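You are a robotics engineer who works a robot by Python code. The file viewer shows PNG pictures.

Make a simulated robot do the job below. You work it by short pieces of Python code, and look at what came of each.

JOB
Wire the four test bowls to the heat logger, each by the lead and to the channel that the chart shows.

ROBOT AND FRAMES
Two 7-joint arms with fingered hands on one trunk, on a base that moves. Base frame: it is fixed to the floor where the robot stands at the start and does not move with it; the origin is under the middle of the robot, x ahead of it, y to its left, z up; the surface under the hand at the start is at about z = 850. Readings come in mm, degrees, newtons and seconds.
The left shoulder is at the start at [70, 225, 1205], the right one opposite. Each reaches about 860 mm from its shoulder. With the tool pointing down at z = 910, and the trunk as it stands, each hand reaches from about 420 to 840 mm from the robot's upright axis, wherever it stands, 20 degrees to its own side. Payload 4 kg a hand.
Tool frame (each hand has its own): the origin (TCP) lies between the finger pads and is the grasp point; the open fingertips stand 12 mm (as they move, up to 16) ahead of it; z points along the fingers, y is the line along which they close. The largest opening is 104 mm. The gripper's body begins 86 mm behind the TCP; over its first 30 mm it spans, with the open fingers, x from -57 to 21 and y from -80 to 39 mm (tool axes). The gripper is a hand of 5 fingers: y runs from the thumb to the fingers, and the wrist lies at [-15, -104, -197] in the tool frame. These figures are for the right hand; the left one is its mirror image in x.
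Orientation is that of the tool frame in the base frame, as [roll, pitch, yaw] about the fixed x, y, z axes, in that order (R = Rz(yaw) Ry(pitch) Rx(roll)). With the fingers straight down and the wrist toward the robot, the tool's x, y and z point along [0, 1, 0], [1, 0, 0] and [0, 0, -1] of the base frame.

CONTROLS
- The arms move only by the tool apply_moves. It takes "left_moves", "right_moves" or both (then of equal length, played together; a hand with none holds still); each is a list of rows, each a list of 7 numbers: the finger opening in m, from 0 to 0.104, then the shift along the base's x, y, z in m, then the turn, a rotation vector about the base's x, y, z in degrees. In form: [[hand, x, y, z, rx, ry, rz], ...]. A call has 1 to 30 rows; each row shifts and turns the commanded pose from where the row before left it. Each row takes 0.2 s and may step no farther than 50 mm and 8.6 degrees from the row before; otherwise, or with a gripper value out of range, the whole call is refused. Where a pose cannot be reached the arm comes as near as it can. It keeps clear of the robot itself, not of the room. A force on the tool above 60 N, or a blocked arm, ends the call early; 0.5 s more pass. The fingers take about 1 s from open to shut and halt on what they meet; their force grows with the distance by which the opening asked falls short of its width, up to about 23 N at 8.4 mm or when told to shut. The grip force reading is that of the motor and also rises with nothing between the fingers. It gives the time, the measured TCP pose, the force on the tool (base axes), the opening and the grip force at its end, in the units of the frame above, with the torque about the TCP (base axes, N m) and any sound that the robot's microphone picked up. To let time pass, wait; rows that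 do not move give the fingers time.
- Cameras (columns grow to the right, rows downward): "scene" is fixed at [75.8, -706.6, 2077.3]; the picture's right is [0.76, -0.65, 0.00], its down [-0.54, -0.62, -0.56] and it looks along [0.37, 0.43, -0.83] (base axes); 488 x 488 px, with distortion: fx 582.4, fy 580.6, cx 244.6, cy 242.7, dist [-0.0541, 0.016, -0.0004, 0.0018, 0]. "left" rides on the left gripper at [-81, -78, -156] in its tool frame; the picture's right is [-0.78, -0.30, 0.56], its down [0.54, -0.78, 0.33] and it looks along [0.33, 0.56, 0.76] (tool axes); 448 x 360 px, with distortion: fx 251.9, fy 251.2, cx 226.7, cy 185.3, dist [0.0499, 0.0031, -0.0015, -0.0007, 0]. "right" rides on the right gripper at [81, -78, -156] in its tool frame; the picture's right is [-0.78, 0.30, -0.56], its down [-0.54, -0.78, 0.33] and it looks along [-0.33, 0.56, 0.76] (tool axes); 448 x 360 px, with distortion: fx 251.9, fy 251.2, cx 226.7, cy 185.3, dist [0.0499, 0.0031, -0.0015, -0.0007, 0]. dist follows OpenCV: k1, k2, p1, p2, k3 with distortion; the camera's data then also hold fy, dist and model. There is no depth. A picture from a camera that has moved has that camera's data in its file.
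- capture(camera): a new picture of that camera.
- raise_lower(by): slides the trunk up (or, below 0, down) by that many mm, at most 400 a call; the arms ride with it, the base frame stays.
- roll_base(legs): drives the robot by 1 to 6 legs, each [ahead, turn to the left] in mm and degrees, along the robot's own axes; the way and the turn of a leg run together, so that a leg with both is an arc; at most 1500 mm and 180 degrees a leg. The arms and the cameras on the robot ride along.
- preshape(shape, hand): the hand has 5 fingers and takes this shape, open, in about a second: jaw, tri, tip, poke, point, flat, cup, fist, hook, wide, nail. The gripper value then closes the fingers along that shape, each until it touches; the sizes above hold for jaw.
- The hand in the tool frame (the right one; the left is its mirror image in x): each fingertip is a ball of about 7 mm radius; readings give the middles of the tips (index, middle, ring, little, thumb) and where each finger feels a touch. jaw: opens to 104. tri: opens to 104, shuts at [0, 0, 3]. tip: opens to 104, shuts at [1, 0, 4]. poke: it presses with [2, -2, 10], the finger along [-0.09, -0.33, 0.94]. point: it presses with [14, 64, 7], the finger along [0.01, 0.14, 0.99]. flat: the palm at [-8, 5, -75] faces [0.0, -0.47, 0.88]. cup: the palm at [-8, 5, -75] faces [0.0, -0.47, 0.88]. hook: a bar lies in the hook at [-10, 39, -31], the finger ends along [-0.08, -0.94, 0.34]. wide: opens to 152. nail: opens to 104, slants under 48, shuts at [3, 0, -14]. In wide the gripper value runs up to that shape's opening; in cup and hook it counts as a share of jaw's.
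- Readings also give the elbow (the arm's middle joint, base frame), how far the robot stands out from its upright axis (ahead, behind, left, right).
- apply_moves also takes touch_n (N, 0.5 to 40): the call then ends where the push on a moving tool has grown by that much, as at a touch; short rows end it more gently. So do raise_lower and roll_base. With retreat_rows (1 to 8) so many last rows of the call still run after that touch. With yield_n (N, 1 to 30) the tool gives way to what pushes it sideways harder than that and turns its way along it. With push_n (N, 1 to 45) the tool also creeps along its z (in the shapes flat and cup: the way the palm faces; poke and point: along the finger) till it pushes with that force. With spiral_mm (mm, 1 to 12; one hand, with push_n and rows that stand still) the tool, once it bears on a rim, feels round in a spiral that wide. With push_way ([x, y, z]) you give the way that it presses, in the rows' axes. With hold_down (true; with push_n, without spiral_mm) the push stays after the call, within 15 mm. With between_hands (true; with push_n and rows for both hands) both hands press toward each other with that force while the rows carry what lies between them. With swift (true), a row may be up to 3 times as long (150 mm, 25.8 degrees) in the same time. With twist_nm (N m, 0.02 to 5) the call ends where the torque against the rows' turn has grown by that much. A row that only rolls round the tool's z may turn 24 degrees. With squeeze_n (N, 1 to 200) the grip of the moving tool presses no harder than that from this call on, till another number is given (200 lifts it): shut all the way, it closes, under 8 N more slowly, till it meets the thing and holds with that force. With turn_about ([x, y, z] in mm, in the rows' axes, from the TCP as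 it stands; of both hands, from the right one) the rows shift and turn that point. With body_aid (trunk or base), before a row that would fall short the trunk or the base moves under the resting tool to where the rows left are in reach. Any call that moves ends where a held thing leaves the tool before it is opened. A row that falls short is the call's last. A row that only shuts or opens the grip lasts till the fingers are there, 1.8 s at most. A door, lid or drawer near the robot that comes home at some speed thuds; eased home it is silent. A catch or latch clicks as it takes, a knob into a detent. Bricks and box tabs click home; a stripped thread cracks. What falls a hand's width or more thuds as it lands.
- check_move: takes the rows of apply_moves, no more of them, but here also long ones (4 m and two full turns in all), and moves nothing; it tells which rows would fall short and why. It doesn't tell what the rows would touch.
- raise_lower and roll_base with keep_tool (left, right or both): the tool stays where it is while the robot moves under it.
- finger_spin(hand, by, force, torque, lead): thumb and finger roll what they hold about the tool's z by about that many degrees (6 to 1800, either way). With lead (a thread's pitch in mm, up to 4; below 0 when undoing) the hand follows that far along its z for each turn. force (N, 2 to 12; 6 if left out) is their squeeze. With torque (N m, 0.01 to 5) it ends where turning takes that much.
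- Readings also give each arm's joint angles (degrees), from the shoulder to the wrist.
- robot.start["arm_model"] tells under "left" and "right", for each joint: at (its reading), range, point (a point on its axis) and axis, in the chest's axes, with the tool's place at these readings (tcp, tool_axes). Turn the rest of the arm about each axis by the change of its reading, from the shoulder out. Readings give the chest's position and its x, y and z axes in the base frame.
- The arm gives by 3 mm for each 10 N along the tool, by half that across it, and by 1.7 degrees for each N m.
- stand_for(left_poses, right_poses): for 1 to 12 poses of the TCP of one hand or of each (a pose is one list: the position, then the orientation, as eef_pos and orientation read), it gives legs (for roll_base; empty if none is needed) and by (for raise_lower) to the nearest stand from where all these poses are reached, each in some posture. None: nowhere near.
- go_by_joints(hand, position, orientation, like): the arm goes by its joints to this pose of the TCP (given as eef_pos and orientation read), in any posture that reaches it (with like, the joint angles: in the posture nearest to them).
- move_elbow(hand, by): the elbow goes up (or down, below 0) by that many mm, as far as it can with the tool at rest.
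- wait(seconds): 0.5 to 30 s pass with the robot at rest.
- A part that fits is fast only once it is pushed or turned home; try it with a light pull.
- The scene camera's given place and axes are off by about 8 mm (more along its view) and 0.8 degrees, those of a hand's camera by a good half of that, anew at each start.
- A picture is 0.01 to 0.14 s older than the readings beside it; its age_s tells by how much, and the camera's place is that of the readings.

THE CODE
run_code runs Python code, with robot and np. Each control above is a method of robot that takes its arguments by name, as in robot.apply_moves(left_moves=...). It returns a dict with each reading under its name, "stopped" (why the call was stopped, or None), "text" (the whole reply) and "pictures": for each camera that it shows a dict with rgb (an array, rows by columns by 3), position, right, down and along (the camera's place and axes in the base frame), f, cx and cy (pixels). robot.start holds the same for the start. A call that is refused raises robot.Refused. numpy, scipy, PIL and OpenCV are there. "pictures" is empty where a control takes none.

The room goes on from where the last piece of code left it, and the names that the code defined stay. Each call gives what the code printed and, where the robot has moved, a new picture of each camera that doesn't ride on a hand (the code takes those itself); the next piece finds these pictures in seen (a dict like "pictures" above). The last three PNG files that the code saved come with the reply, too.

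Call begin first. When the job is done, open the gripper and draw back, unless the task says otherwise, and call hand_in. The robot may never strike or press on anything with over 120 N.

Request:
begin()

```text
The code runs in /workdir/runs/start0.
time_s: 0.0
left_eef_pos: [466.6, 213.8, 1116.9]
left_orientation: [-179.9, 0.0, 90.1]
left_ft_force: [0.6, 0.1, -0.3]
left_moment: [0.05, -0.01, -0.02]
left_gripper_width: 103.6
left_grasp_force: 0.0
left_shape: jaw
left_fingertips: [[-5.7, 57.7, 2.2], [11.5, 59.6, 4.1], [28.2, 59.5, 0.1], [43.5, 57.1, -19.7], [0.1, -58.4, 2.3]]
left_joint angles: [62.4, 44.9, -31.9, 129.1, 58.1, -115.2, 54.4]
left_elbow: [291.9, 450.7, 1108.6]
right_eef_pos: [545.1, -227.8, 1113.0]
right_orientation: [-179.9, 0.0, 90.0]
right_ft_force: [0.2, -0.3, -0.2]
right_moment: [0.01, -0.02, 0.03]
right_gripper_width: 103.8
right_grasp_force: 0.0
right_shape: jaw
right_fingertips: [[5.2, 57.8, 3.4], [-9.7, 58.3, 4.4], [-27.9, 59.8, 0.6], [-43.7, 56.5, -19.3], [0.4, -58.5, 1.9]]
right_joint angles: [76.8, 50.8, -53.1, 113.1, 60.9, -96.2, 50.7]
right_elbow: [289.1, -471.9, 1165.8]
trunk travel left (down, up): [-700.0, 240.0]
robot x, y, heading: [-1.3, -0.2, -0.1]
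stands out: [622.0, 270.0, 528.0, 549.0]
chest position: [-0.7, -0.5, 1203.7]
chest axes: [[1.0, 0.0, -0.0002], [0.0, 1.0, 0.0], [0.0002, 0.0, 1.0]]
at 0 s; pictures: scene
```

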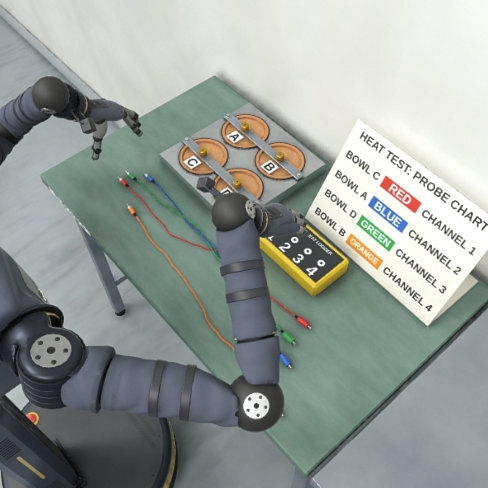

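```python
from PIL import Image
import cv2, json
def save(p,name,scale=2):
    im=Image.fromarray(p['rgb'])
    im=im.resize((im.width*scale,im.height*scale),Image.LANCZOS)
    im.save(name)
print(robot.start.keys())
for c in ['scene','left','right']:
    r=robot.capture(camera=c)
    p=r['pictures'][c]
    print({k:v for k,v in p.items() if k!='rgb'})
    save(p,c+'.png',2)
print(robot.start['arm_model'])
```

```text
dict_keys(['stopped', 'text', 'time_s', 'left_eef_pos', 'left_orientation', 'left_ft_force', 'left_moment', 'left_gripper_width', 'left_grasp_force', 'left_shape', 'left_fingertips', 'left_joint angles', 'left_elbow', 'right_eef_pos', 'right_orientation', 'right_ft_force', 'right_moment', 'right_gripper_width', 'right_grasp_force', 'right_shape', 'right_fingertips', 'right_joint angles', 'right_elbow', 'trunk travel left (down, up)', 'robot x, y, heading', 'stands out', 'chest position', 'chest axes', 'pictures', 'arm_model'])
{'position': array([  75.8, -706.6, 2077.3]), 'right': array([ 0.7563, -0.6542,  0.    ]), 'down': array([-0.5399, -0.6241, -0.5649]), 'along': array([ 0.3696,  0.4272, -0.8252]), 'f': 582.4, 'cx': 244.6, 'cy': 242.7, 'fy': 580.6, 'dist': array([-0.0541,  0.016 , -0.0004,  0.0018,  0.    ]), 'model': 'radial', 'age_s': 0.042}
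{'position': array([ 389. ,  133.3, 1272.8]), 'right': array([-0.2965, -0.7767, -0.5556]), 'down': array([-0.7781,  0.5339, -0.331 ]), 'along': array([ 0.5537,  0.3342, -0.7627]), 'f': 251.9, 'cx': 226.7, 'cy': 185.3, 'fy': 251.2, 'dist': array([ 0.0499,  0.0031, -0.0015, -0.0007,  0.    ]), 'model': 'radial', 'age_s': 0.031}
{'position': array([ 468.1, -147.6, 1268.6]), 'right': array([ 0.2963, -0.7769,  0.5555]), 'down': array([-0.7773, -0.5341, -0.3325]), 'along': array([ 0.555 , -0.3334, -0.7621]), 'f': 251.9, 'cx': 226.7, 'cy': 185.3, 'fy': 251.2, 'dist': array([ 0.0499,  0.0031, -0.0015, -0.0007,  0.    ]), 'model': 'radial', 'age_s': 0.044}
{'left': {'at': [62.44, 44.95, -31.93, 129.12, 58.11, -115.16, 54.45], 'range': [[-66.0, 170.0], [-23.0, 147.0], [-147.0, 147.0], [2.0, 144.0], [-164.0, 164.0], [-115.0, 115.0], [-172.0, 172.0]], 'point': [[69.8, 155.0, 0.1], [69.8, 225.0, 0.1], [131.9, 294.9, -32.3], [291.3, 450.6, -96.4], [326.6, 383.9, -29.0], [361.6, 228.7, 109.3], [394.6, 228.7, 65.3]], 'axis': [[0.0, -1.0, 0.0], [0.4626, 0.0, 0.8866], [-0.6275, -0.7064, 0.3274], [0.2868, -0.6007, -0.7463], [-0.1656, 0.7362, -0.6562], [-0.6495, -0.5821, -0.4891], [-0.6012, -0.0006, 0.7991]], 'slides': [False, False, False, False, False, False, False], 'tcp': [465.9, 213.8, -88.0], 'tool_axes': [[-0.001, 1.0, 0.0], [1.0, 0.001, -0.0007], [-0.0007, 0.0, -1.0]]}, 'right': {'at': [76.8, 50.77, -53.1, 113.13, 60.93, -96.17, 50.74], 'range': [[-66.0, 170.0], [-23.0, 147.0], [-147.0, 147.0], [2.0, 144.0], [-164.0, 164.0], [-115.0, 115.0], [-172.0, 172.0]], 'point': [[69.8, -155.0, 0.1], [69.8, -225.0, 0.1], [130.7, -301.7, -14.2], [287.8, -470.5, -38.7], [348.4, -404.5, 8.2], [440.9, -242.3, 106.1], [474.0, -242.3, 62.2]], 'axis': [[0.0, -1.0, 0.0], [-0.2281, 0.0, -0.9736], [0.6157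, -0.7746, -0.1443], [-0.2705, -0.3797, 0.8847], [0.4387, 0.7694, 0.4644], [0.6177, -0.6335, 0.4661], [0.6018, -0.0008, -0.7987]], 'slides': [False, False, False, False, False, False, False], 'tcp': [545.4, -227.4, -91.1], 'tool_axes': [[0.0012, 1.0, -0.0001], [1.0, -0.0012, -0.0001], [-0.0001, -0.0001, -1.0]]}}
at 0 s; pictures: scene.png, left.png, right.png
```

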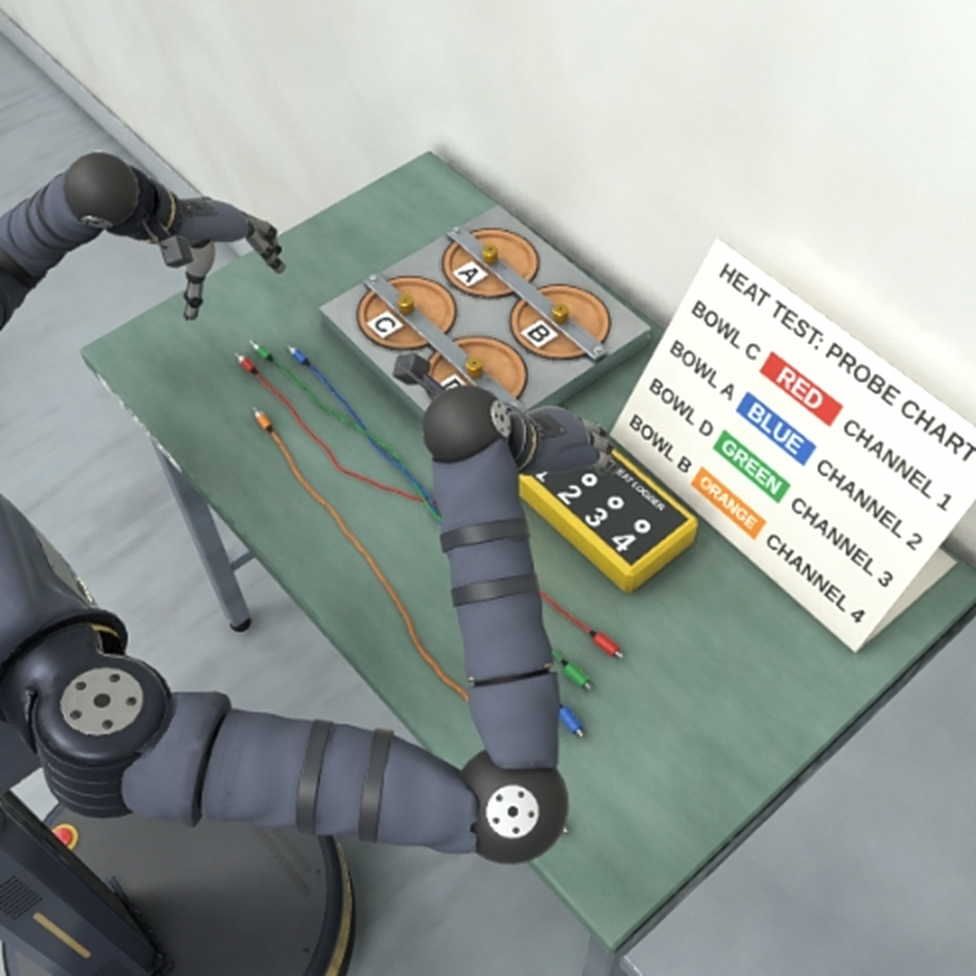

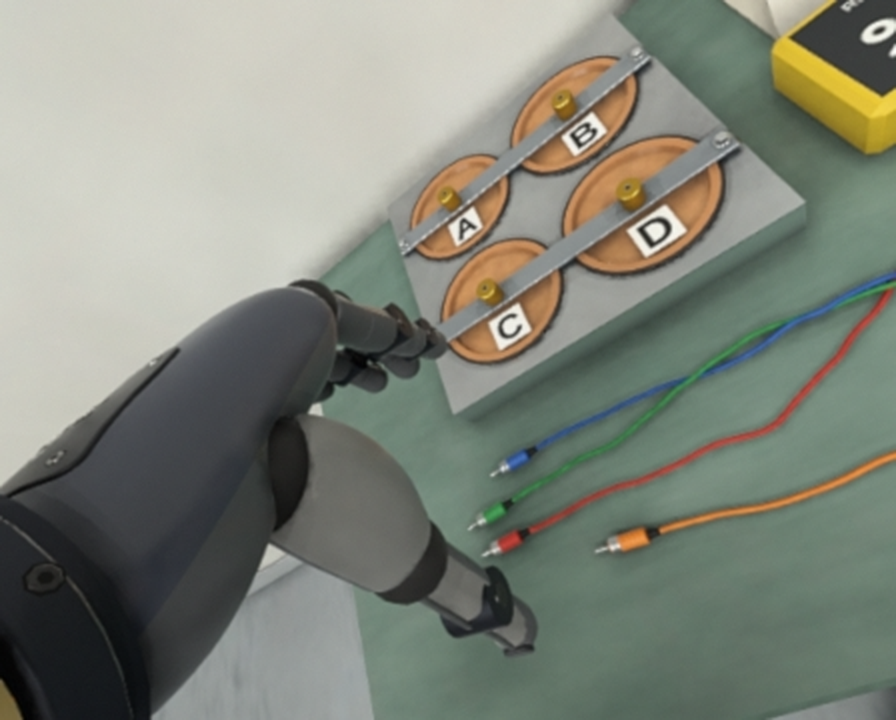

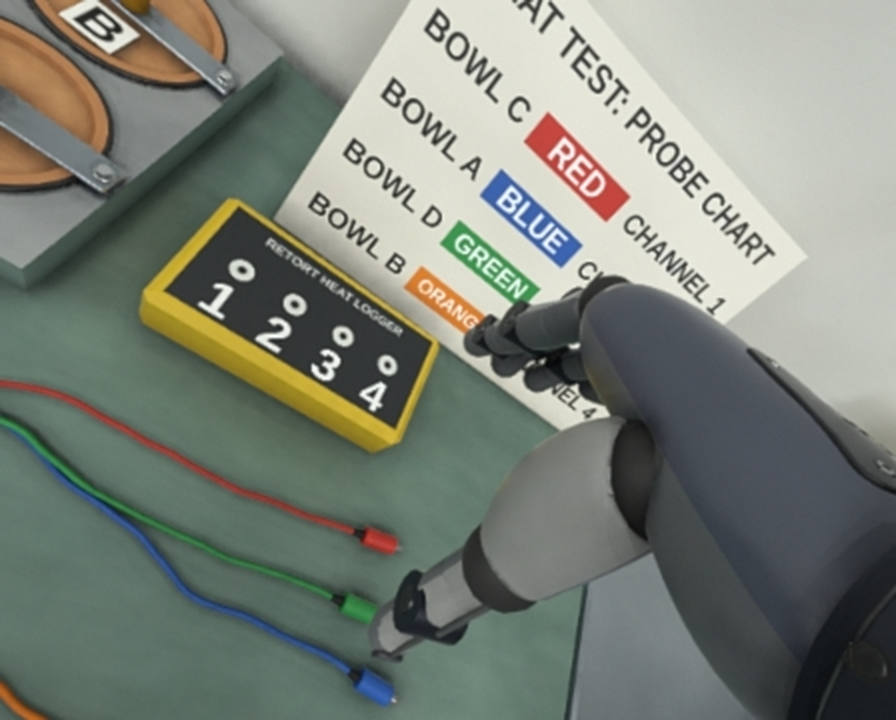

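```python
from scipy.spatial.transform import Rotation as Rot
np.set_printoptions(precision=1,suppress=True,linewidth=160)
def Kof(p): return np.array([[p['f'],0,p['cx']],[0,p['fy'],p['cy']],[0,0,1.]])
def Rc(p):
    M=np.array([p['right'],p['down'],p['along']],float)
    u,s,vt=np.linalg.svd(M); return u@vt
def ray(p,uv):
    n=cv2.undistortPoints(np.array([[uv]],float),Kof(p),np.array(p['dist'],float))[0,0]
    d=Rc(p).T@np.array([n[0],n[1],1.]); return np.array(p['position'],float),d/np.linalg.norm(d)
def onz(p,uv,z):
    o,d=ray(p,uv); return o+d*(z-o[2])/d[2]
def proj(p,X):
    X=np.atleast_2d(np.array(X,float)); Y=(X-p['position'])@Rc(p).T
    uv,_=cv2.projectPoints(Y,np.zeros(3),np.zeros(3),Kof(p),np.array(p['dist'],float)); return uv[:,0].squeeze()
def tri(obs):
    A=np.zeros((3,3));b=np.zeros(3)
    for p,uv in obs:
        o,d=ray(p,uv);M=np.eye(3)-np.outer(d,d);A+=M;b+=M@o
    X=np.linalg.solve(A,b)
    return X,[np.round(proj(p,X)-np.array(uv),1) for p,uv in obs]
def cap(c): return robot.capture(camera=c)['pictures'][c]
S0,L0,R0=cap('scene'),cap('left'),cap('right')
h=lambda u,v:(u/2-0.25,v/2-0.25)
for n,s,l in [('A',(490,250),(447,192)),('B',(560,309),(563,97)),('C',(406,299),(488,286)),('D',(474,362),(628,187)),('blueL',(299,356),(517,460)),('greenL',(263,352),(494,513)),('redL',(248,365),(508,542)),('orL',(263,422),(634,540))]:
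    print(n,tri([(S0,h(*s)),(L0,h(*l))]))
for n,s,l in [('2',(588,479),(294,304)),('3',(614,502),(343,336)),('4',(641,526),(387,365)),('redR',(607,644),(380,541)),('greenR',(575,674),(359,608)),('blueR',(570,720),(374,686))]:
    print(n,tri([(S0,h(*s)),(R0,h(*l))]))
for uv in [(82,350),(430,152),(612,950)]: print(onz(S0,h(*uv),850))
for uv in [(856,652),(612,440)]: print('chart',onz(S0,h(*uv),850))
print(tri([(S0,h(716,240)),(R0,h(716,240))]))
```

```text
A (array([880.7, 223.4, 891.5]), [array([-0. , -1.5]), array([1.8, 0.7])])
B (array([875.7,  69.4, 892.7]), [array([ 0.1, -0.8]), array([0.9, 0.5])])
C (array([733.1, 231.6, 883.3]), [array([ 0.2, -1.2]), array([1.4, 0.8])])
D (array([725.6,  75.8, 888.4]), [array([ 0.2, -0.6]), array([0.7, 0.5])])
blueL (array([591.1, 310.5, 796.1]), [array([ 0.2, -0.2]), array([0.2, 0.3])])
greenL (array([561. , 365.9, 777.8]), [array([-0.2,  0.2]), array([-0.2, -0.4])])
redL (array([530.2, 364.4, 772.3]), [array([-0.8,  0.4]), array([-0.3, -1.3])])
orL (array([474.5, 235.3, 809.2]), [array([-1.1,  0.5]), array([-0.6, -2. ])])
2 (array([ 716.8, -155.6,  873.1]), [array([ 0.2, -0.4]), array([-0.3,  0.6])])
3 (array([ 713.7, -204.6,  878.7]), [array([ 0.2, -0.2]), array([-0.2,  0.4])])
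4 (array([ 712.8, -252.1,  880.3]), [array([ 0.1, -0.1]), array([-0.1,  0.2])])
redR (array([ 583.1, -327.7,  840.5]), [array([-1. ,  0.7]), array([ 1. , -1.3])])
greenR (array([ 527.8, -331.6,  842.2]), [array([-0.9,  0.5]), array([ 1.1, -1.3])])
blueR (array([ 483.7, -368.8,  841.5]), [array([-1.4,  0.6]), array([ 1.7, -2. ])])
[344.6 477.6 850. ]
[977.6 482.1 850. ]
[ 345.9 -582.6  850. ]
chart [ 794.6 -529.6  850. ]
chart [ 794.8 -120.8  850. ]
(array([ 729.6, -258.1, 1235.5]), [array([-9.5, 42.1]), array([  53.6, -104.2])])
at 0 s; pictures: none, as the robot has not moved
```

```python
for n,s,l in [('blueL',(299,356),(517,460)),('greenL',(263,352),(494,513)),('redL',(248,365),(508,542)),('orL',(263,422),(634,540))]:
    print(n,onz(S0,h(*s),855),onz(L0,h(*l),855))
ST={'r':robot.start}
GRIP={'left':0.104,'right':0.104}
def upd(r):
    if 'left_eef_pos' in r: ST['r']=r
    return r
def pose(hand):
    r=ST['r']; return np.array(r[hand+'_eef_pos'],float),Rot.from_euler('xyz',r[hand+'_orientation'],degrees=True).as_matrix()
def eul(R): return Rot.from_matrix(R).as_euler('xyz',degrees=True)
def brief(r,hand):
    print(f"t={r['time_s']} stop={r['stopped']} {hand} pos={r[hand+'_eef_pos']} ori={r[hand+'_orientation']} F={r[hand+'_ft_force']} M={r[hand+'_moment']} w={r[hand+'_gripper_width']} gf={r[hand+'_grasp_force']}")
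def mkrows(p0,R0,p1,R1,g,step=40,astep=8):
    rv=Rot.from_matrix(R1@R0.T).as_rotvec(degrees=True); d=np.array(p1,float)-p0
    n=int(max(1,np.ceil(np.linalg.norm(d)/step),np.ceil(np.linalg.norm(rv)/astep)))
    return [[g,*(d/n/1000),*(rv/n)] for _ in range(n)]
def play(hand,rows,quiet=False,**kw):
    r=None
    for i in range(0,len(rows),30):
        r=upd(robot.apply_moves(**{hand+'_moves':[[float(x) for x in q] for q in rows[i:i+30]]},**kw))
        if r['stopped']: break
    GRIP[hand]=rows[-1][0]
    if not quiet or r['stopped']: brief(r,hand)
    return r
def move(hand,pos=None,R=None,g=None,step=40,astep=8,quiet=False,**kw):
    p0,R0_=pose(hand)
    if pos is None: pos=p0
    if R is None: R=R0_
    if g is None: g=GRIP[hand]
    return play(hand,mkrows(p0,R0_,pos,R,g,step,astep),quiet=quiet,**kw)
def check(hand,pos,R):
    p0,R0_=pose(hand)
    rows=mkrows(p0,R0_,pos,R,GRIP[hand],100,20)
    return robot.check_move(**{hand+'_moves':[[float(x) for x in q] for q in rows]})['text']
RD=np.array([[0,1,0],[1,0,0],[0,0,-1.]]).T
def rx(a): return Rot.from_euler('x',a,degrees=True).as_matrix()
def ry(a): return Rot.from_euler('y',a,degrees=True).as_matrix()
def rz(a): return Rot.from_euler('z',a,degrees=True).as_matrix()
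r=upd(robot.preshape(shape='tip',hand='left')); print(r['text'])
r=move('left',[490,250,960],RD)
L1=cap('left'); save(L1,'left.png',2)
```

```text
blueL [566.6 263.5 855. ] [566.8 288.7 855. ]
greenL [533.1 302.4 855. ] [533.4 329.6 855. ]
redL [504.  296.4 855. ] [504.6 326.5 855. ]
orL [463.2 200.7 855. ] [463.1 225.9 855. ]
time_s: 0.9
left_eef_pos: [466.5, 213.8, 1116.9]
left_orientation: [-179.9, 0.0, 90.1]
left_ft_force: [0.2, 0.7, 0.1]
left_moment: [0.0, 0.01, 0.0]
left_gripper_width: 103.3
left_grasp_force: 0.1
left_shape: tip
left_fingertips: [[0.4, 58.9, 3.1], [9.1, -3.2, -43.2], [24.9, -7.9, -50.2], [35.7, -8.7, -54.5], [0.1, -58.4, 2.3]]
left_joint angles: [62.4, 45.0, -31.9, 129.1, 58.1, -115.2, 54.5]
left_elbow: [291.9, 450.7, 1108.6]
right_eef_pos: [545.0, -227.8, 1113.0]
right_orientation: [-179.9, 0.0, 90.0]
right_ft_force: [-0.4, 0.5, 0.1]
right_moment: [-0.05, 0.03, -0.02]
right_gripper_width: 103.8
right_grasp_force: 0.2
right_shape: jaw
right_fingertips: [[5.2, 57.8, 3.4], [-9.7, 58.3, 4.4], [-27.9, 59.8, 0.6], [-43.7, 56.5, -19.3], [0.4, -58.5, 1.9]]
right_joint angles: [76.8, 50.8, -53.1, 113.1, 60.9, -96.2, 50.7]
right_elbow: [289.1, -471.9, 1165.8]
trunk travel left (down, up): [-700.0, 240.0]
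robot x, y, heading: [-1.3, -0.2, -0.1]
stands out: [622.0, 270.0, 528.0, 549.0]
chest position: [-0.7, -0.5, 1203.7]
chest axes: [[1.0, 0.0, -0.0001], [0.0, 1.0, 0.0], [0.0001, 0.0, 1.0]]
t=2.5 stop=None left pos=[488.5, 248.7, 959.0] ori=[-179.9, 0.0, 90.0] F=[-0.3, 0.4, 0.3] M=[-0.01, 0.0, -0.02] w=103.9 gf=0.1
at 3 s; pictures: scene, left.png
```

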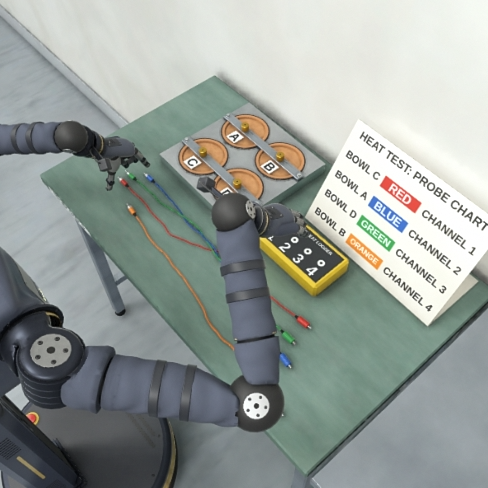

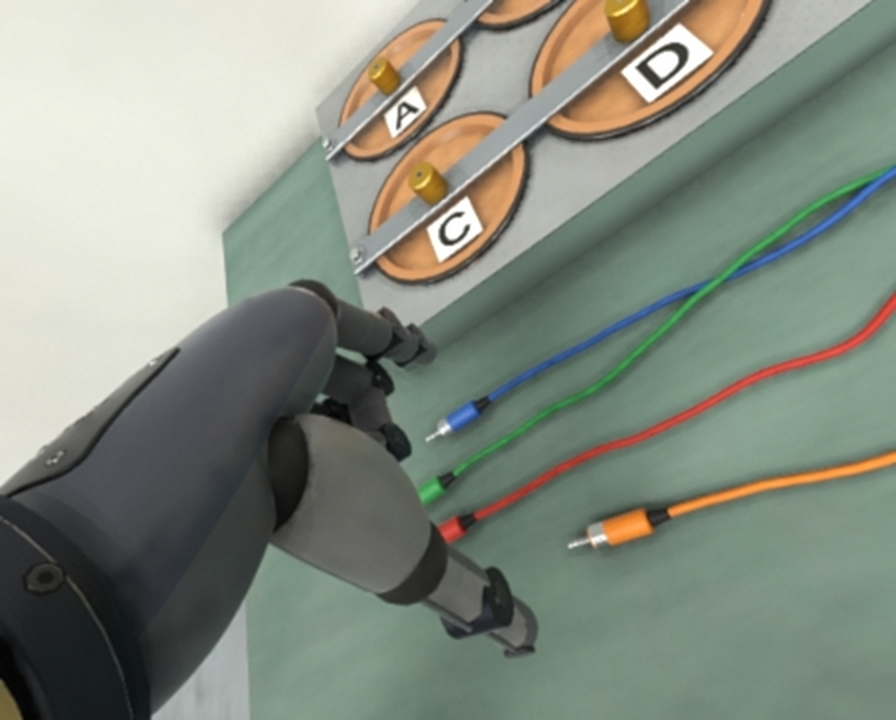

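```python
r=upd(robot.preshape(shape='tip',hand='right'))
r=move('right',[470,-430,980],RD)
R1=cap('right'); save(R1,'a.png',2)
r=move('right',[470,-430,980],rz(60)@RD)
R2=cap('right'); save(R2,'b.png',2)
r=move('left',[490,330,960],RD)
L2=cap('left'); save(L2,'c.png',2)
```

```text
t=5.7 stop=None right pos=[469.7, -429.8, 981.0] ori=[-179.8, 0.0, 90.0] F=[-0.4, 0.0, -0.3] M=[-0.01, 0.0, 0.0] w=97.5 gf=0.0
t=8.6 stop=None right pos=[471.7, -429.8, 978.1] ori=[179.6, -0.1, 150.1] F=[0.2, -1.0, -0.5] M=[-0.01, -0.01, -0.01] w=97.5 gf=0.1
t=10.5 stop=None left pos=[492.2, 332.1, 960.4] ori=[-180.0, 0.1, 90.0] F=[-1.1, 0.5, -0.4] M=[0.0, 0.0, 0.0] w=103.9 gf=0.1
at 11 s; pictures: scene, a.png, b.png, c.png
```

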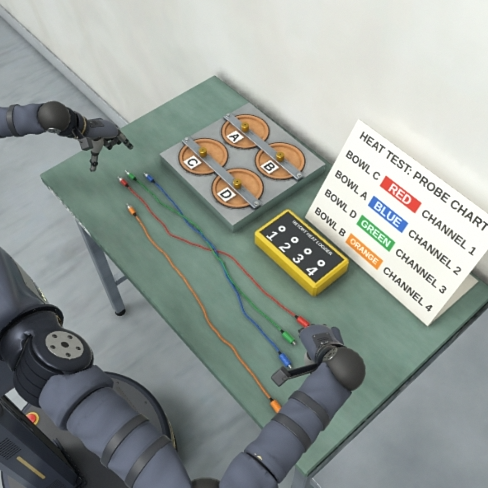

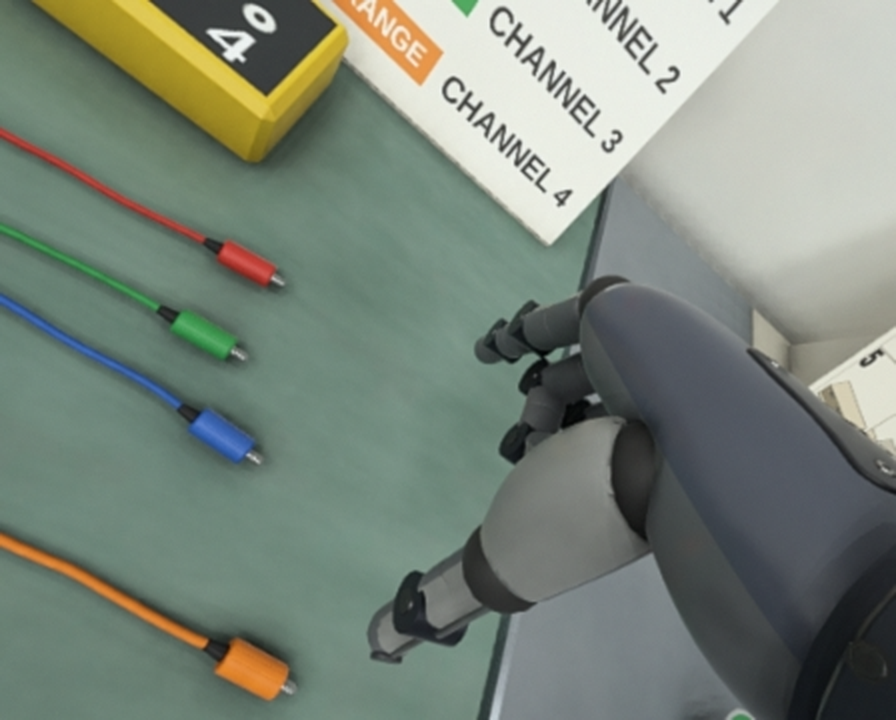

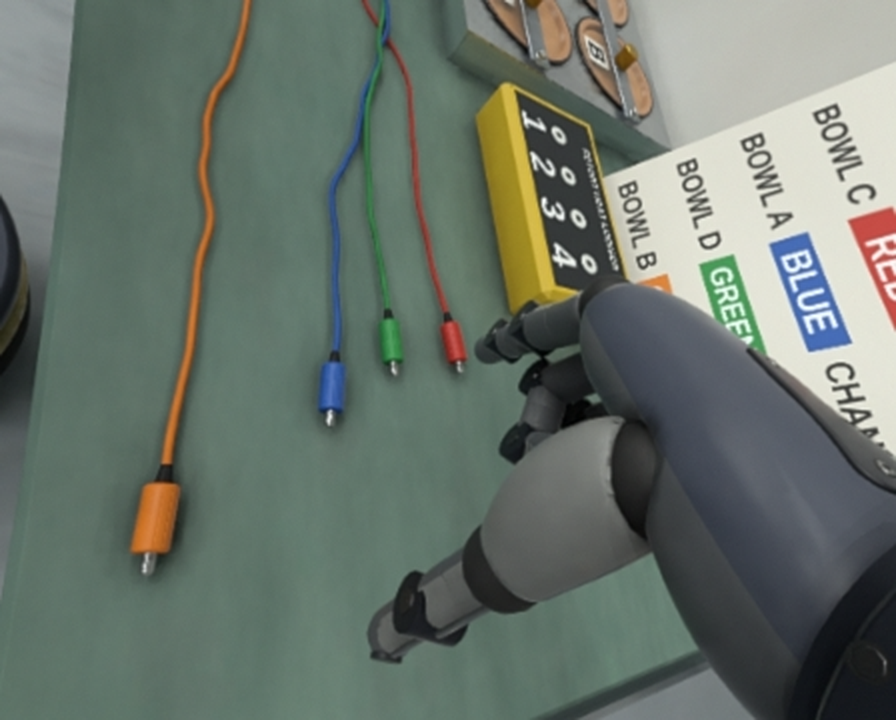

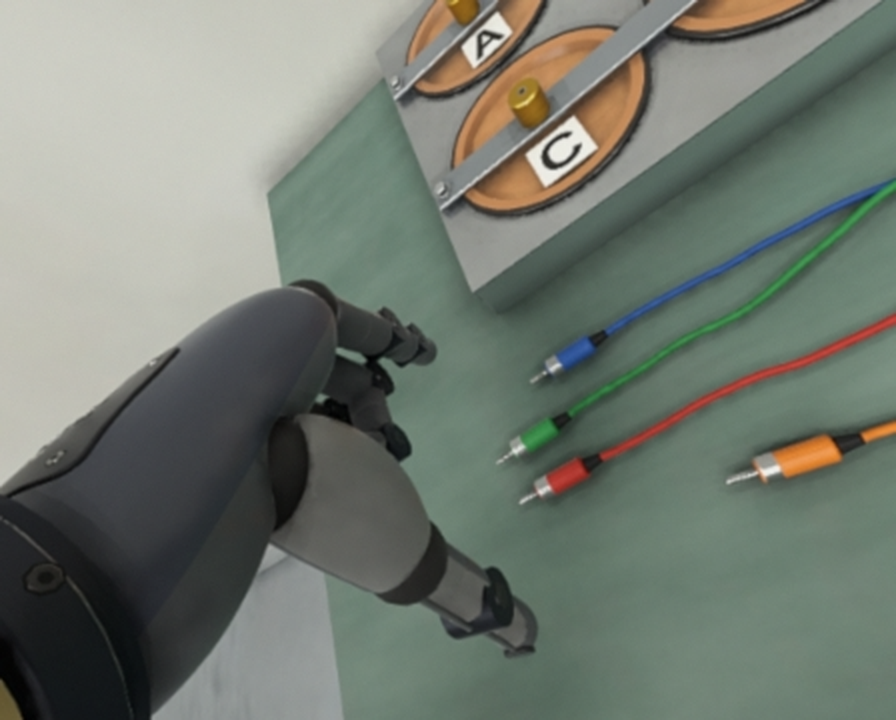

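```python
from PIL import ImageDraw
def crop(p,c,half=40,scale=8,marks=None,grid=10):
    u0,v0=int(round(c[0]-half)),int(round(c[1]-half))
    im=Image.fromarray(p['rgb']).crop((u0,v0,u0+2*half,v0+2*half)).resize((2*half*scale,)*2,Image.BICUBIC)
    d=ImageDraw.Draw(im)
    if grid:
        for u in range((u0//grid+1)*grid,u0+2*half,grid):
            x=(u-u0+.5)*scale; d.line([x,0,x,8],fill='yellow'); d.text((x+2,8),str(u),fill='yellow')
        for v in range((v0//grid+1)*grid,v0+2*half,grid):
            y=(v-v0+.5)*scale; d.line([0,y,8,y],fill='yellow'); d.text((10,y-5),str(v),fill='yellow')
    for m in (marks if marks is not None else []):
        x,y=(m[0]-u0+.5)*scale,(m[1]-v0+.5)*scale
        d.line([x-5,y,x+5,y],fill='magenta');d.line([x,y-5,x,y+5],fill='magenta')
    return im
def tile(ims,name,cols=2):
    w=max(i.width for i in ims);hh=max(i.height for i in ims);rows=(len(ims)+cols-1)//cols
    T=Image.new('RGB',(w*min(cols,len(ims)),hh*rows))
    for k,i in enumerate(ims): T.paste(i,((k%cols)*w,(k//cols)*hh))
    T.save(name)
for n,a,b in [('red',(248,263),(453,340)),('green',(204,335),(392,340)),('blue',(223,436),(332,388)),('or',(253,670),(156,518)),
   ('redtip',(284,283),(460,371)),('greentip',(246,356),(395,373)),('bluetip',(261,460),(330,425)),('ortip',(295,689),(148,573)),('ch4',(259,18),(588,264))]:
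    print(n,tri([(R1,h(*a)),(R2,h(*b))]))
for n,a,b,c in [('blue',(517,460),(462,416),(576,353)),('green',(494,513),None,(538,436)),('red',(508,542),None,(567,476)),('or',(634,540),(627,527),(806,456)),('bluetip',(490,475),(426,440),(531,382)),('ortip',(596,551),(568,546),(727,482)),('C',(487,286),(421,174),(522,91))]:
    print(n,tri([(p,h(*x)) for p,x in zip((L0,L1,L2),(a,b,c)) if x]))
tile([crop(R2,(190,25),30,8),crop(seen['scene'],(215,250),30,8),crop(L1,(400,110),40,6),crop(L0,(420,150),30,8)],'a.png')
```

```text
red (array([ 564.3, -322.8,  872.1]), [array([-1.2,  1.1]), array([1.3, 0.1])])
green (array([ 515.4, -327.6,  869.2]), [array([-0.6,  0.5]), array([0.5, 0.1])])
blue (array([ 474.3, -362.4,  865.7]), [array([-1.1,  0.9]), array([1.1, 0.2])])
or (array([ 389.4, -428.7,  864.9]), [array([-0.9,  1.2]), array([1.4, 0.2])])
redtip (array([ 570.1, -344. ,  867.1]), [array([-1. ,  0.9]), array([1.1, 0.1])])
greentip (array([ 517.4, -349.7,  866.6]), [array([-1.1,  0.9]), array([1.1, 0.2])])
bluetip (array([ 472.6, -384.5,  863.9]), [array([-1.1,  1. ]), array([1.2, 0.2])])
ortip (array([ 388. , -451.2,  863.5]), [array([-0.9,  1.2]), array([1.4, 0.2])])
ch4 (array([ 689.9, -252.2,  907.3]), [array([-0.8,  0.9]), array([ 0.9, -0.1])])
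blue (array([563.8, 286.1, 859.8]), [array([0.6, 0.3]), array([0.1, 0.4]), array([-1.1, -0.8])])
green (array([532.2, 328.4, 856.2]), [array([0.4, 0.3]), array([-0.7, -0.4])])
red (array([499.6, 319.3, 869.3]), [array([0.5, 0.5]), array([-0.9, -0.8])])
or (array([462.6, 225.3, 858.7]), [array([-0.2, -0.1]), array([0.6, 0.7]), array([-0.4, -0.6])])
bluetip (array([566.2, 318.8, 855.2]), [array([0.6, 0.3]), array([0.2, 0.2]), array([-1.1, -0.7])])
ortip (array([466.8, 256.6, 857.5]), [array([-0.2,  0.2]), array([0.6, 0.6]), array([-0.5, -1. ])])
C (array([717.4, 229.1, 905.7]), [array([-0.1,  0.3]), array([ 0.5, -0.4]), array([-0.4, -0. ])])
at 11 s; pictures: a.png
```

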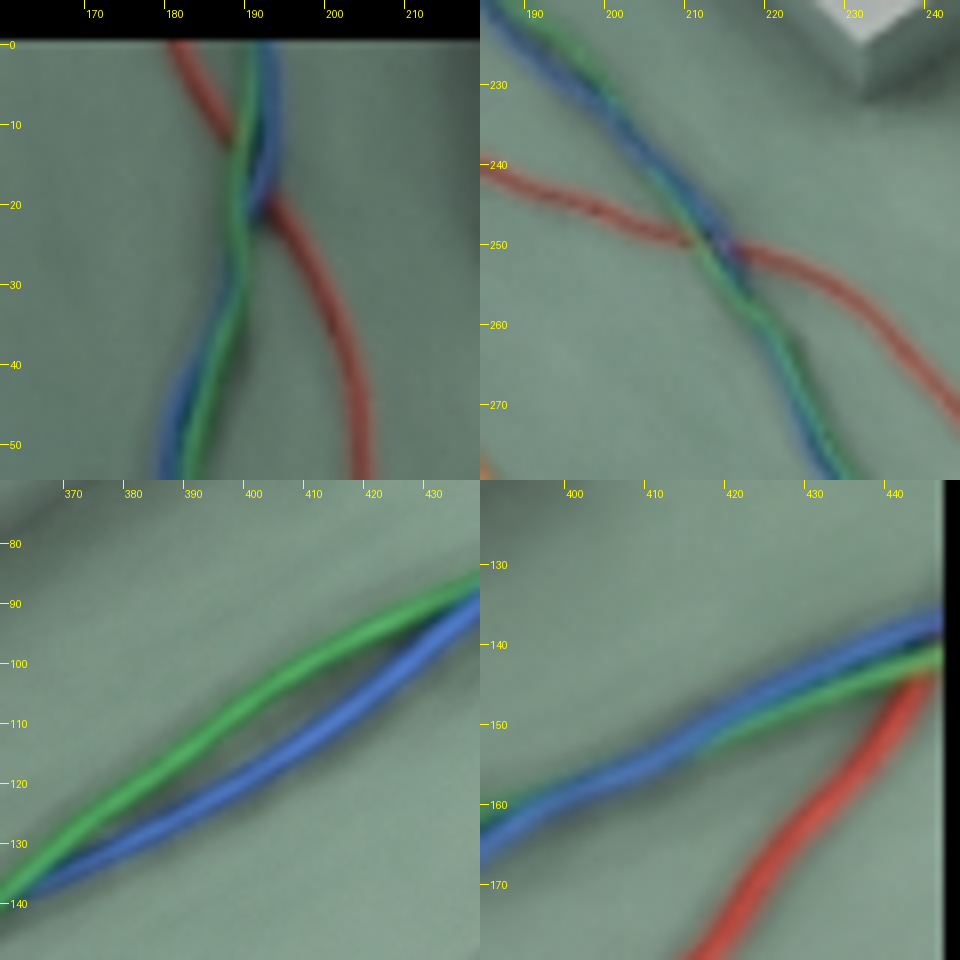

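```python
def capt(hand):
    r=upd(robot.capture(camera=hand)); p=r['pictures'][hand]
    p=dict(p); p['tcp'],p['Rt']=pose(hand); p['hand']=hand
    return p
print(robot.capture(camera='right').keys())
GRIP['right']=0.04
views=[([620,-300,990],rz(30)@RD),([630,-260,970],RD),([640,-200,980],rz(-30)@RD),([600,-260,1000],rx(-25)@RD),([650,-250,970],rx(25)@RD),([660,-200,970],rx(45)@RD),([660,-230,970],rz(-35)@rx(45)@RD),([640,-250,970],ry(-25)@RD)]
for P,R in views:
    print(robot.stand_for(right_poses=[[*P,*eul(R)]])['text'])
```

```text
dict_keys(['stopped', 'text', 'taken', 'pictures'])
legs: []
by: 0.0
legs: []
by: 0.0
legs: []
by: 0.0
legs: []
by: 0.0
legs: []
by: 0.0
legs: []
by: 0.0
legs: []
by: 0.0
legs: []
by: 0.0
at 15 s; pictures: scene
```

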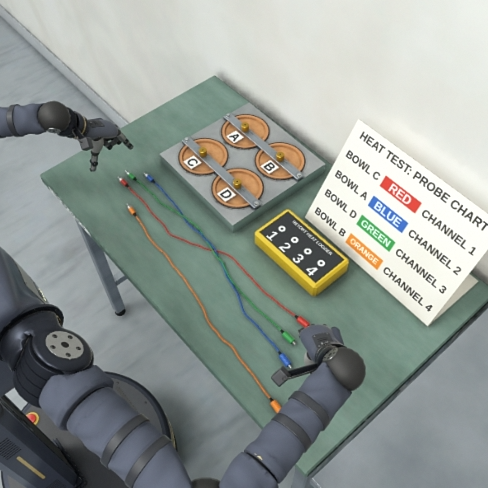

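```python
def capt(hand):
    p=dict(robot.capture(camera=hand)['pictures'][hand]); p['tcp'],p['Rt']=pose(hand); p['hand']=hand
    return p
RV=[]
for P,R in views:
    r=move('right',P,R)
    if r['stopped']: break
    upd(robot.wait(seconds=0.5))
    RV.append(capt('right'))
    print(r['right_joint angles'])
tile([Image.fromarray(p['rgb']) for p in RV],'a.png',3)
```

```text
t=19.0 stop=None right pos=[619.5, -300.9, 989.6] ori=[-179.7, 0.3, 119.8] F=[-0.3, -0.4, 0.0] M=[-0.03, -0.05, -0.02] w=41.2 gf=0.0
[67.1, 56.0, -59.8, 88.3, 78.0, -63.6, -2.2]
t=20.8 stop=None right pos=[630.9, -258.9, 970.6] ori=[179.9, -0.2, 89.8] F=[0.1, 0.3, 0.3] M=[0.0, 0.0, 0.01] w=41.1 gf=0.1
[66.2, 49.2, -63.1, 95.6, 50.5, -71.7, 43.8]
t=22.8 stop=None right pos=[640.1, -200.5, 978.8] ori=[179.6, -0.1, 59.9] F=[0.6, 0.3, 0.4] M=[0.0, -0.01, -0.04] w=41.1 gf=0.1
[70.5, 33.4, -66.7, 91.3, 36.6, -95.3, 77.1]
t=24.6 stop=None right pos=[599.4, -258.7, 1001.0] ori=[-179.3, 25.3, 90.5] F=[-0.6, -0.3, 0.7] M=[0.02, -0.03, -0.04] w=41.1 gf=0.2
[75.9, 43.4, -75.0, 103.1, 37.9, -93.5, 44.5]
t=27.0 stop=None right pos=[650.9, -251.2, 969.1] ori=[-180.0, -25.0, 90.1] F=[0.7, -0.7, 1.0] M=[0.0, -0.01, 0.0] w=41.1 gf=0.0
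[61.0, 51.7, -57.4, 85.5, 73.3, -53.8, 35.5]
t=28.4 stop=None right pos=[660.0, -200.3, 971.0] ori=[-180.0, -45.1, 89.8] F=[-0.8, 0.2, -0.5] M=[-0.04, 0.02, 0.0] w=41.1 gf=0.1
[53.6, 47.7, -50.9, 81.1, 88.0, -44.3, 31.1]
t=30.3 stop=None right pos=[660.7, -229.1, 970.6] ori=[179.9, -44.9, 55.1] F=[-0.3, -0.5, 0.0] M=[0.0, 0.0, 0.01] w=41.1 gf=0.0
[45.9, 50.7, -49.0, 101.1, 32.6, -51.7, 98.6]
t=32.7 stop=None right pos=[639.2, -250.5, 970.6] ori=[154.9, 0.1, 89.9] F=[-0.4, 0.7, 1.0] M=[0.01, 0.0, 0.03] w=41.1 gf=0.1
[54.9, 54.9, -63.5, 108.7, 17.7, -56.2, 64.5]
at 33 s; pictures: scene, a.png
```

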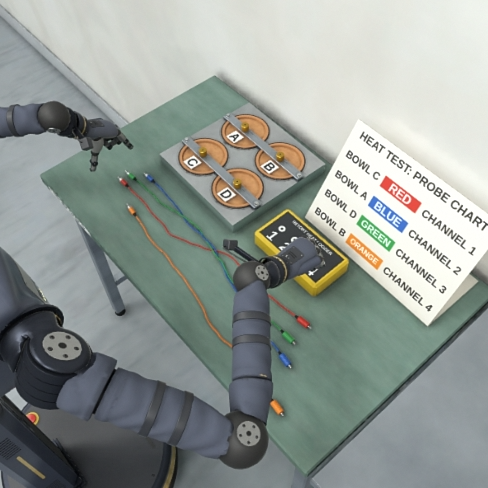

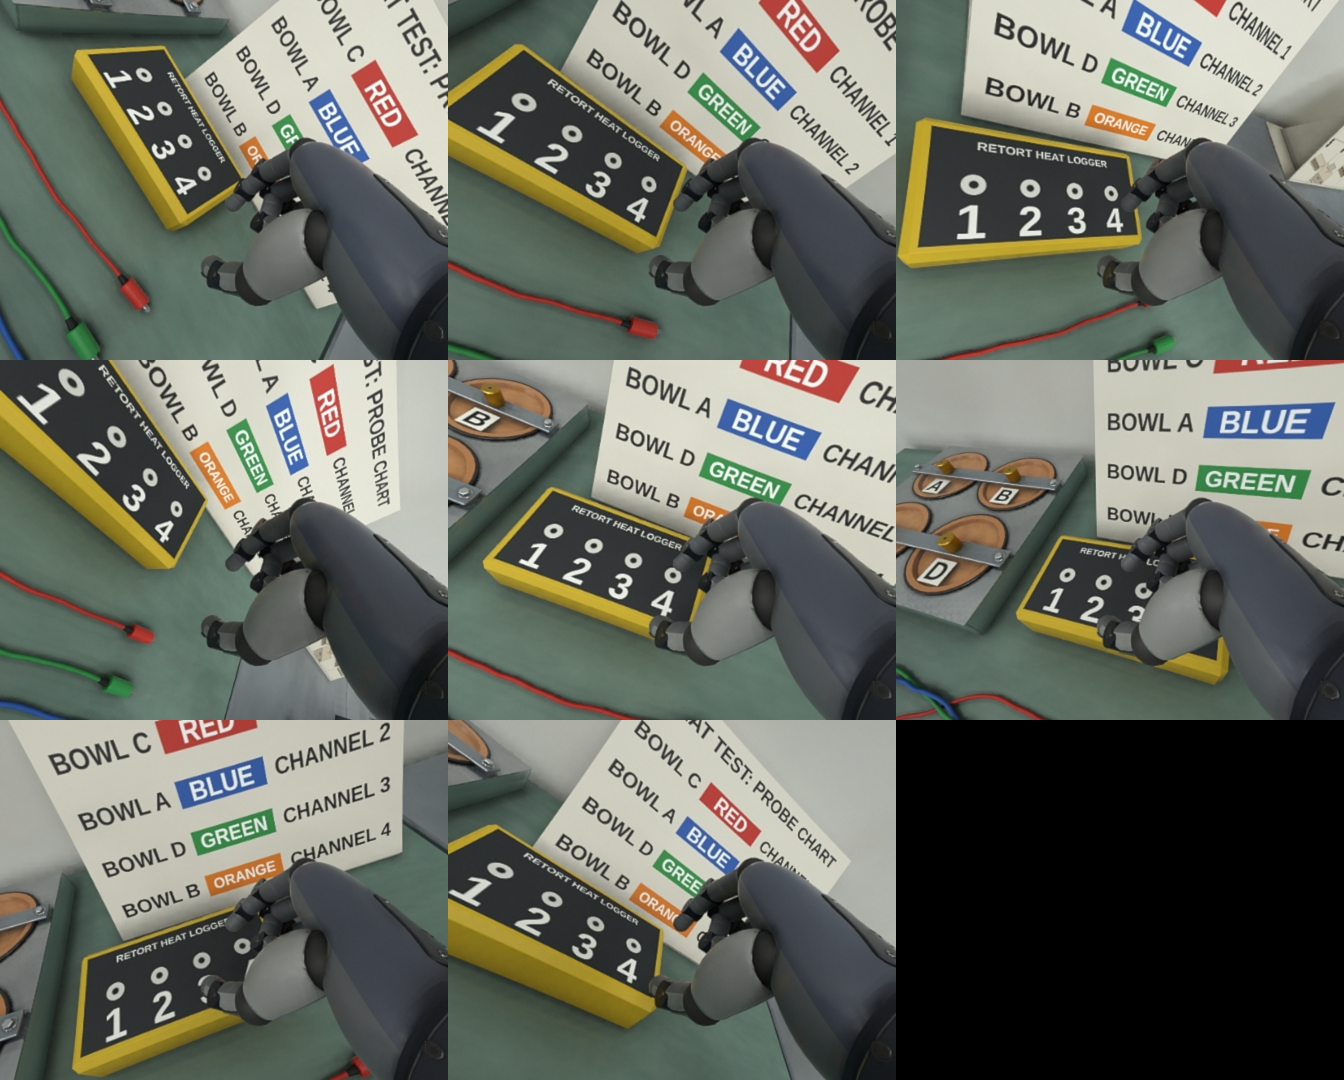

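```python
from scipy.optimize import least_squares
from scipy import ndimage as ndi
def ring(p,uv,half=16,S=6):
    u0,v0=int(round(uv[0]))-half,int(round(uv[1]))-half
    g=np.array(Image.fromarray(p['rgb']).crop((u0,v0,u0+2*half,v0+2*half)).resize((2*half*S,)*2,Image.BICUBIC)).astype(float).min(2)
    th=(np.percentile(g,97)+np.percentile(g,20))/2
    m=ndi.binary_fill_holes(g>th); lab,n=ndi.label(m); l=lab[half*S,half*S]
    if l==0: return None
    c=ndi.center_of_mass(lab==l)
    return np.array([u0+(c[1]+.5)/S-.5,v0+(c[0]+.5)/S-.5])
guess=[[(144,75),(164,108),(184,141),(204,174)],[(76,102),(124,133),(165,160),(201,184)],[(77,184),(134,188),(179,191),(215,193)],[(71,22),(116,77),(150,117),(177,148)],
[(105,171),(145,186),(185,201),(225,215)],[(170,215),(207,222),None,None],[(115,271),(159,255),(202,240),None],[(52,150),(104,180),(148,204),(185,225)]]
OBS=[]
for p,gs in zip(RV,guess):
    for k,gv in enumerate(gs):
        if gv is not None:
            c=ring(p,gv)
            if c is not None: OBS.append((p,'ch%d'%(k+1),c))
print(len(OBS))
CAL={'left':np.zeros(6),'right':np.zeros(6)}
def corr(p,x=None):
    # correct the camera pose in the camera's own axes
    if x is None: x=CAL[p['hand']]
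    R=Rc(p); q=dict(p)
    q['position']=np.array(p['position'])+R.T@x[:3]
    R2=Rot.from_rotvec(x[3:],degrees=True).as_matrix()@R
    q['right'],q['down'],q['along']=R2
    return q
def bundle(OBS,hands):
    names=sorted({o[1] for o in OBS})
    X0=[tri([(corr(o[0]),o[2]) for o in OBS if o[1]==n])[0] for n in names]
    def f(x):
        c={hd:x[6*i:6*i+6] for i,hd in enumerate(hands)}; X=x[6*len(hands):].reshape(-1,3)
        res=[(proj(corr(p,c.get(p['hand'],CAL[p['hand']])),X[names.index(n)])-uv)/0.4 for p,n,uv in OBS]
        return np.concatenate(res+[np.r_[v[:3]/4,v[3:]/0.5] for v in c.values()])
    s=least_squares(f,np.r_[np.concatenate([CAL[hd] for hd in hands]),np.ravel(X0)],loss='soft_l1')
    cov=np.linalg.inv(s.jac.T@s.jac); sd=np.sqrt(np.diag(cov))
    for i,hd in enumerate(hands): print(hd,np.round(s.x[6*i:6*i+6],2).tolist(),np.round(sd[6*i:6*i+6],2).tolist())
    X=s.x[6*len(hands):].reshape(-1,3)
    for i,n in enumerate(names): print(n,X[i],sd[6*len(hands)+3*i:][:3])
    e=f(s.x)[:2*len(OBS)].reshape(-1,2)*0.4
    print('rms',np.sqrt((e**2).mean()),'max',np.abs(e).max())
    return {hd:s.x[6*i:6*i+6] for i,hd in enumerate(hands)},dict(zip(names,X)),e
c,PT,e=bundle(OBS,['right']); print(e.T)
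```

```text
29
right [-0.8, 0.21, -1.65, 0.12, -0.04, 0.07] [1.69, 1.13, 1.8, 0.2, 0.34, 0.23]
ch1 [ 699.  -109.8  900.6] [0.7 1.3 1. ]
ch2 [ 698.8 -155.7  900.8] [0.6 0.9 1. ]
ch3 [ 699.  -201.5  900.4] [0.6 0.6 1. ]
ch4 [ 699.2 -247.5  900. ] [0.7 0.6 1.1]
rms 0.610612447266235 max 1.8173845498899368
[[-0.2 -0.1 -0.1  0.  -0.4 -0.3 -0.2 -0.1 -0.8 -0.4 -0.2 -0.2  1.8  1.4  0.9  0.7 -0.1  0.   0.2  0.5  1.   1.1  0.1  0.2  0.4 -0.1 -0.3 -0.5 -0.7]
 [-0.1 -0.3 -0.4 -0.4 -0.9 -0.6 -0.4 -0.2  0.1  0.3  0.4  0.4  1.5  1.3  1.1  1.1 -0.2 -0.4 -0.4 -0.7  0.3  0.2 -0.1 -0.2 -0.3  0.1  0.1  0.2  0.4]]
at 33 s; pictures: none, as the robot has not moved
```

```python
CAL['right']=c['right']
for p in (R0,R1,R2): p['hand']='right'
for p in (L0,L1,L2): p['hand']='left'
# look from above at the right-end plugs
RV2=[]
for P,R in [([560,-400,930],RD),([520,-420,930],rz(45)@RD),([470,-440,930],rz(15)@RD)]:
    r=move('right',P,R); upd(robot.wait(seconds=0.5)); RV2.append(capt('right'))
tile([Image.fromarray(p['rgb']).resize((672,540),Image.BICUBIC) for p in RV2],'a.png',2)
tile([crop(p,proj(corr(p),[568,-323,860]),40,6) for p in RV2+[RV[0]]],'b.png',2)
```

```text
t=34.6 stop=None right pos=[560.3, -399.4, 927.9] ori=[179.7, -0.2, 89.8] F=[-0.1, 0.1, -0.3] M=[0.01, -0.01, -0.03] w=41.1 gf=0.1
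t=36.7 stop=None right pos=[519.7, -418.2, 931.1] ori=[179.9, 0.3, 135.4] F=[-0.4, 0.2, -0.3] M=[0.01, -0.01, 0.03] w=41.1 gf=0.0
t=38.4 stop=None right pos=[470.4, -438.8, 930.0] ori=[-180.0, 0.0, 105.0] F=[0.2, -1.1, 0.1] M=[0.01, -0.03, -0.03] w=41.1 gf=0.1
at 39 s; pictures: scene, a.png, b.png
```

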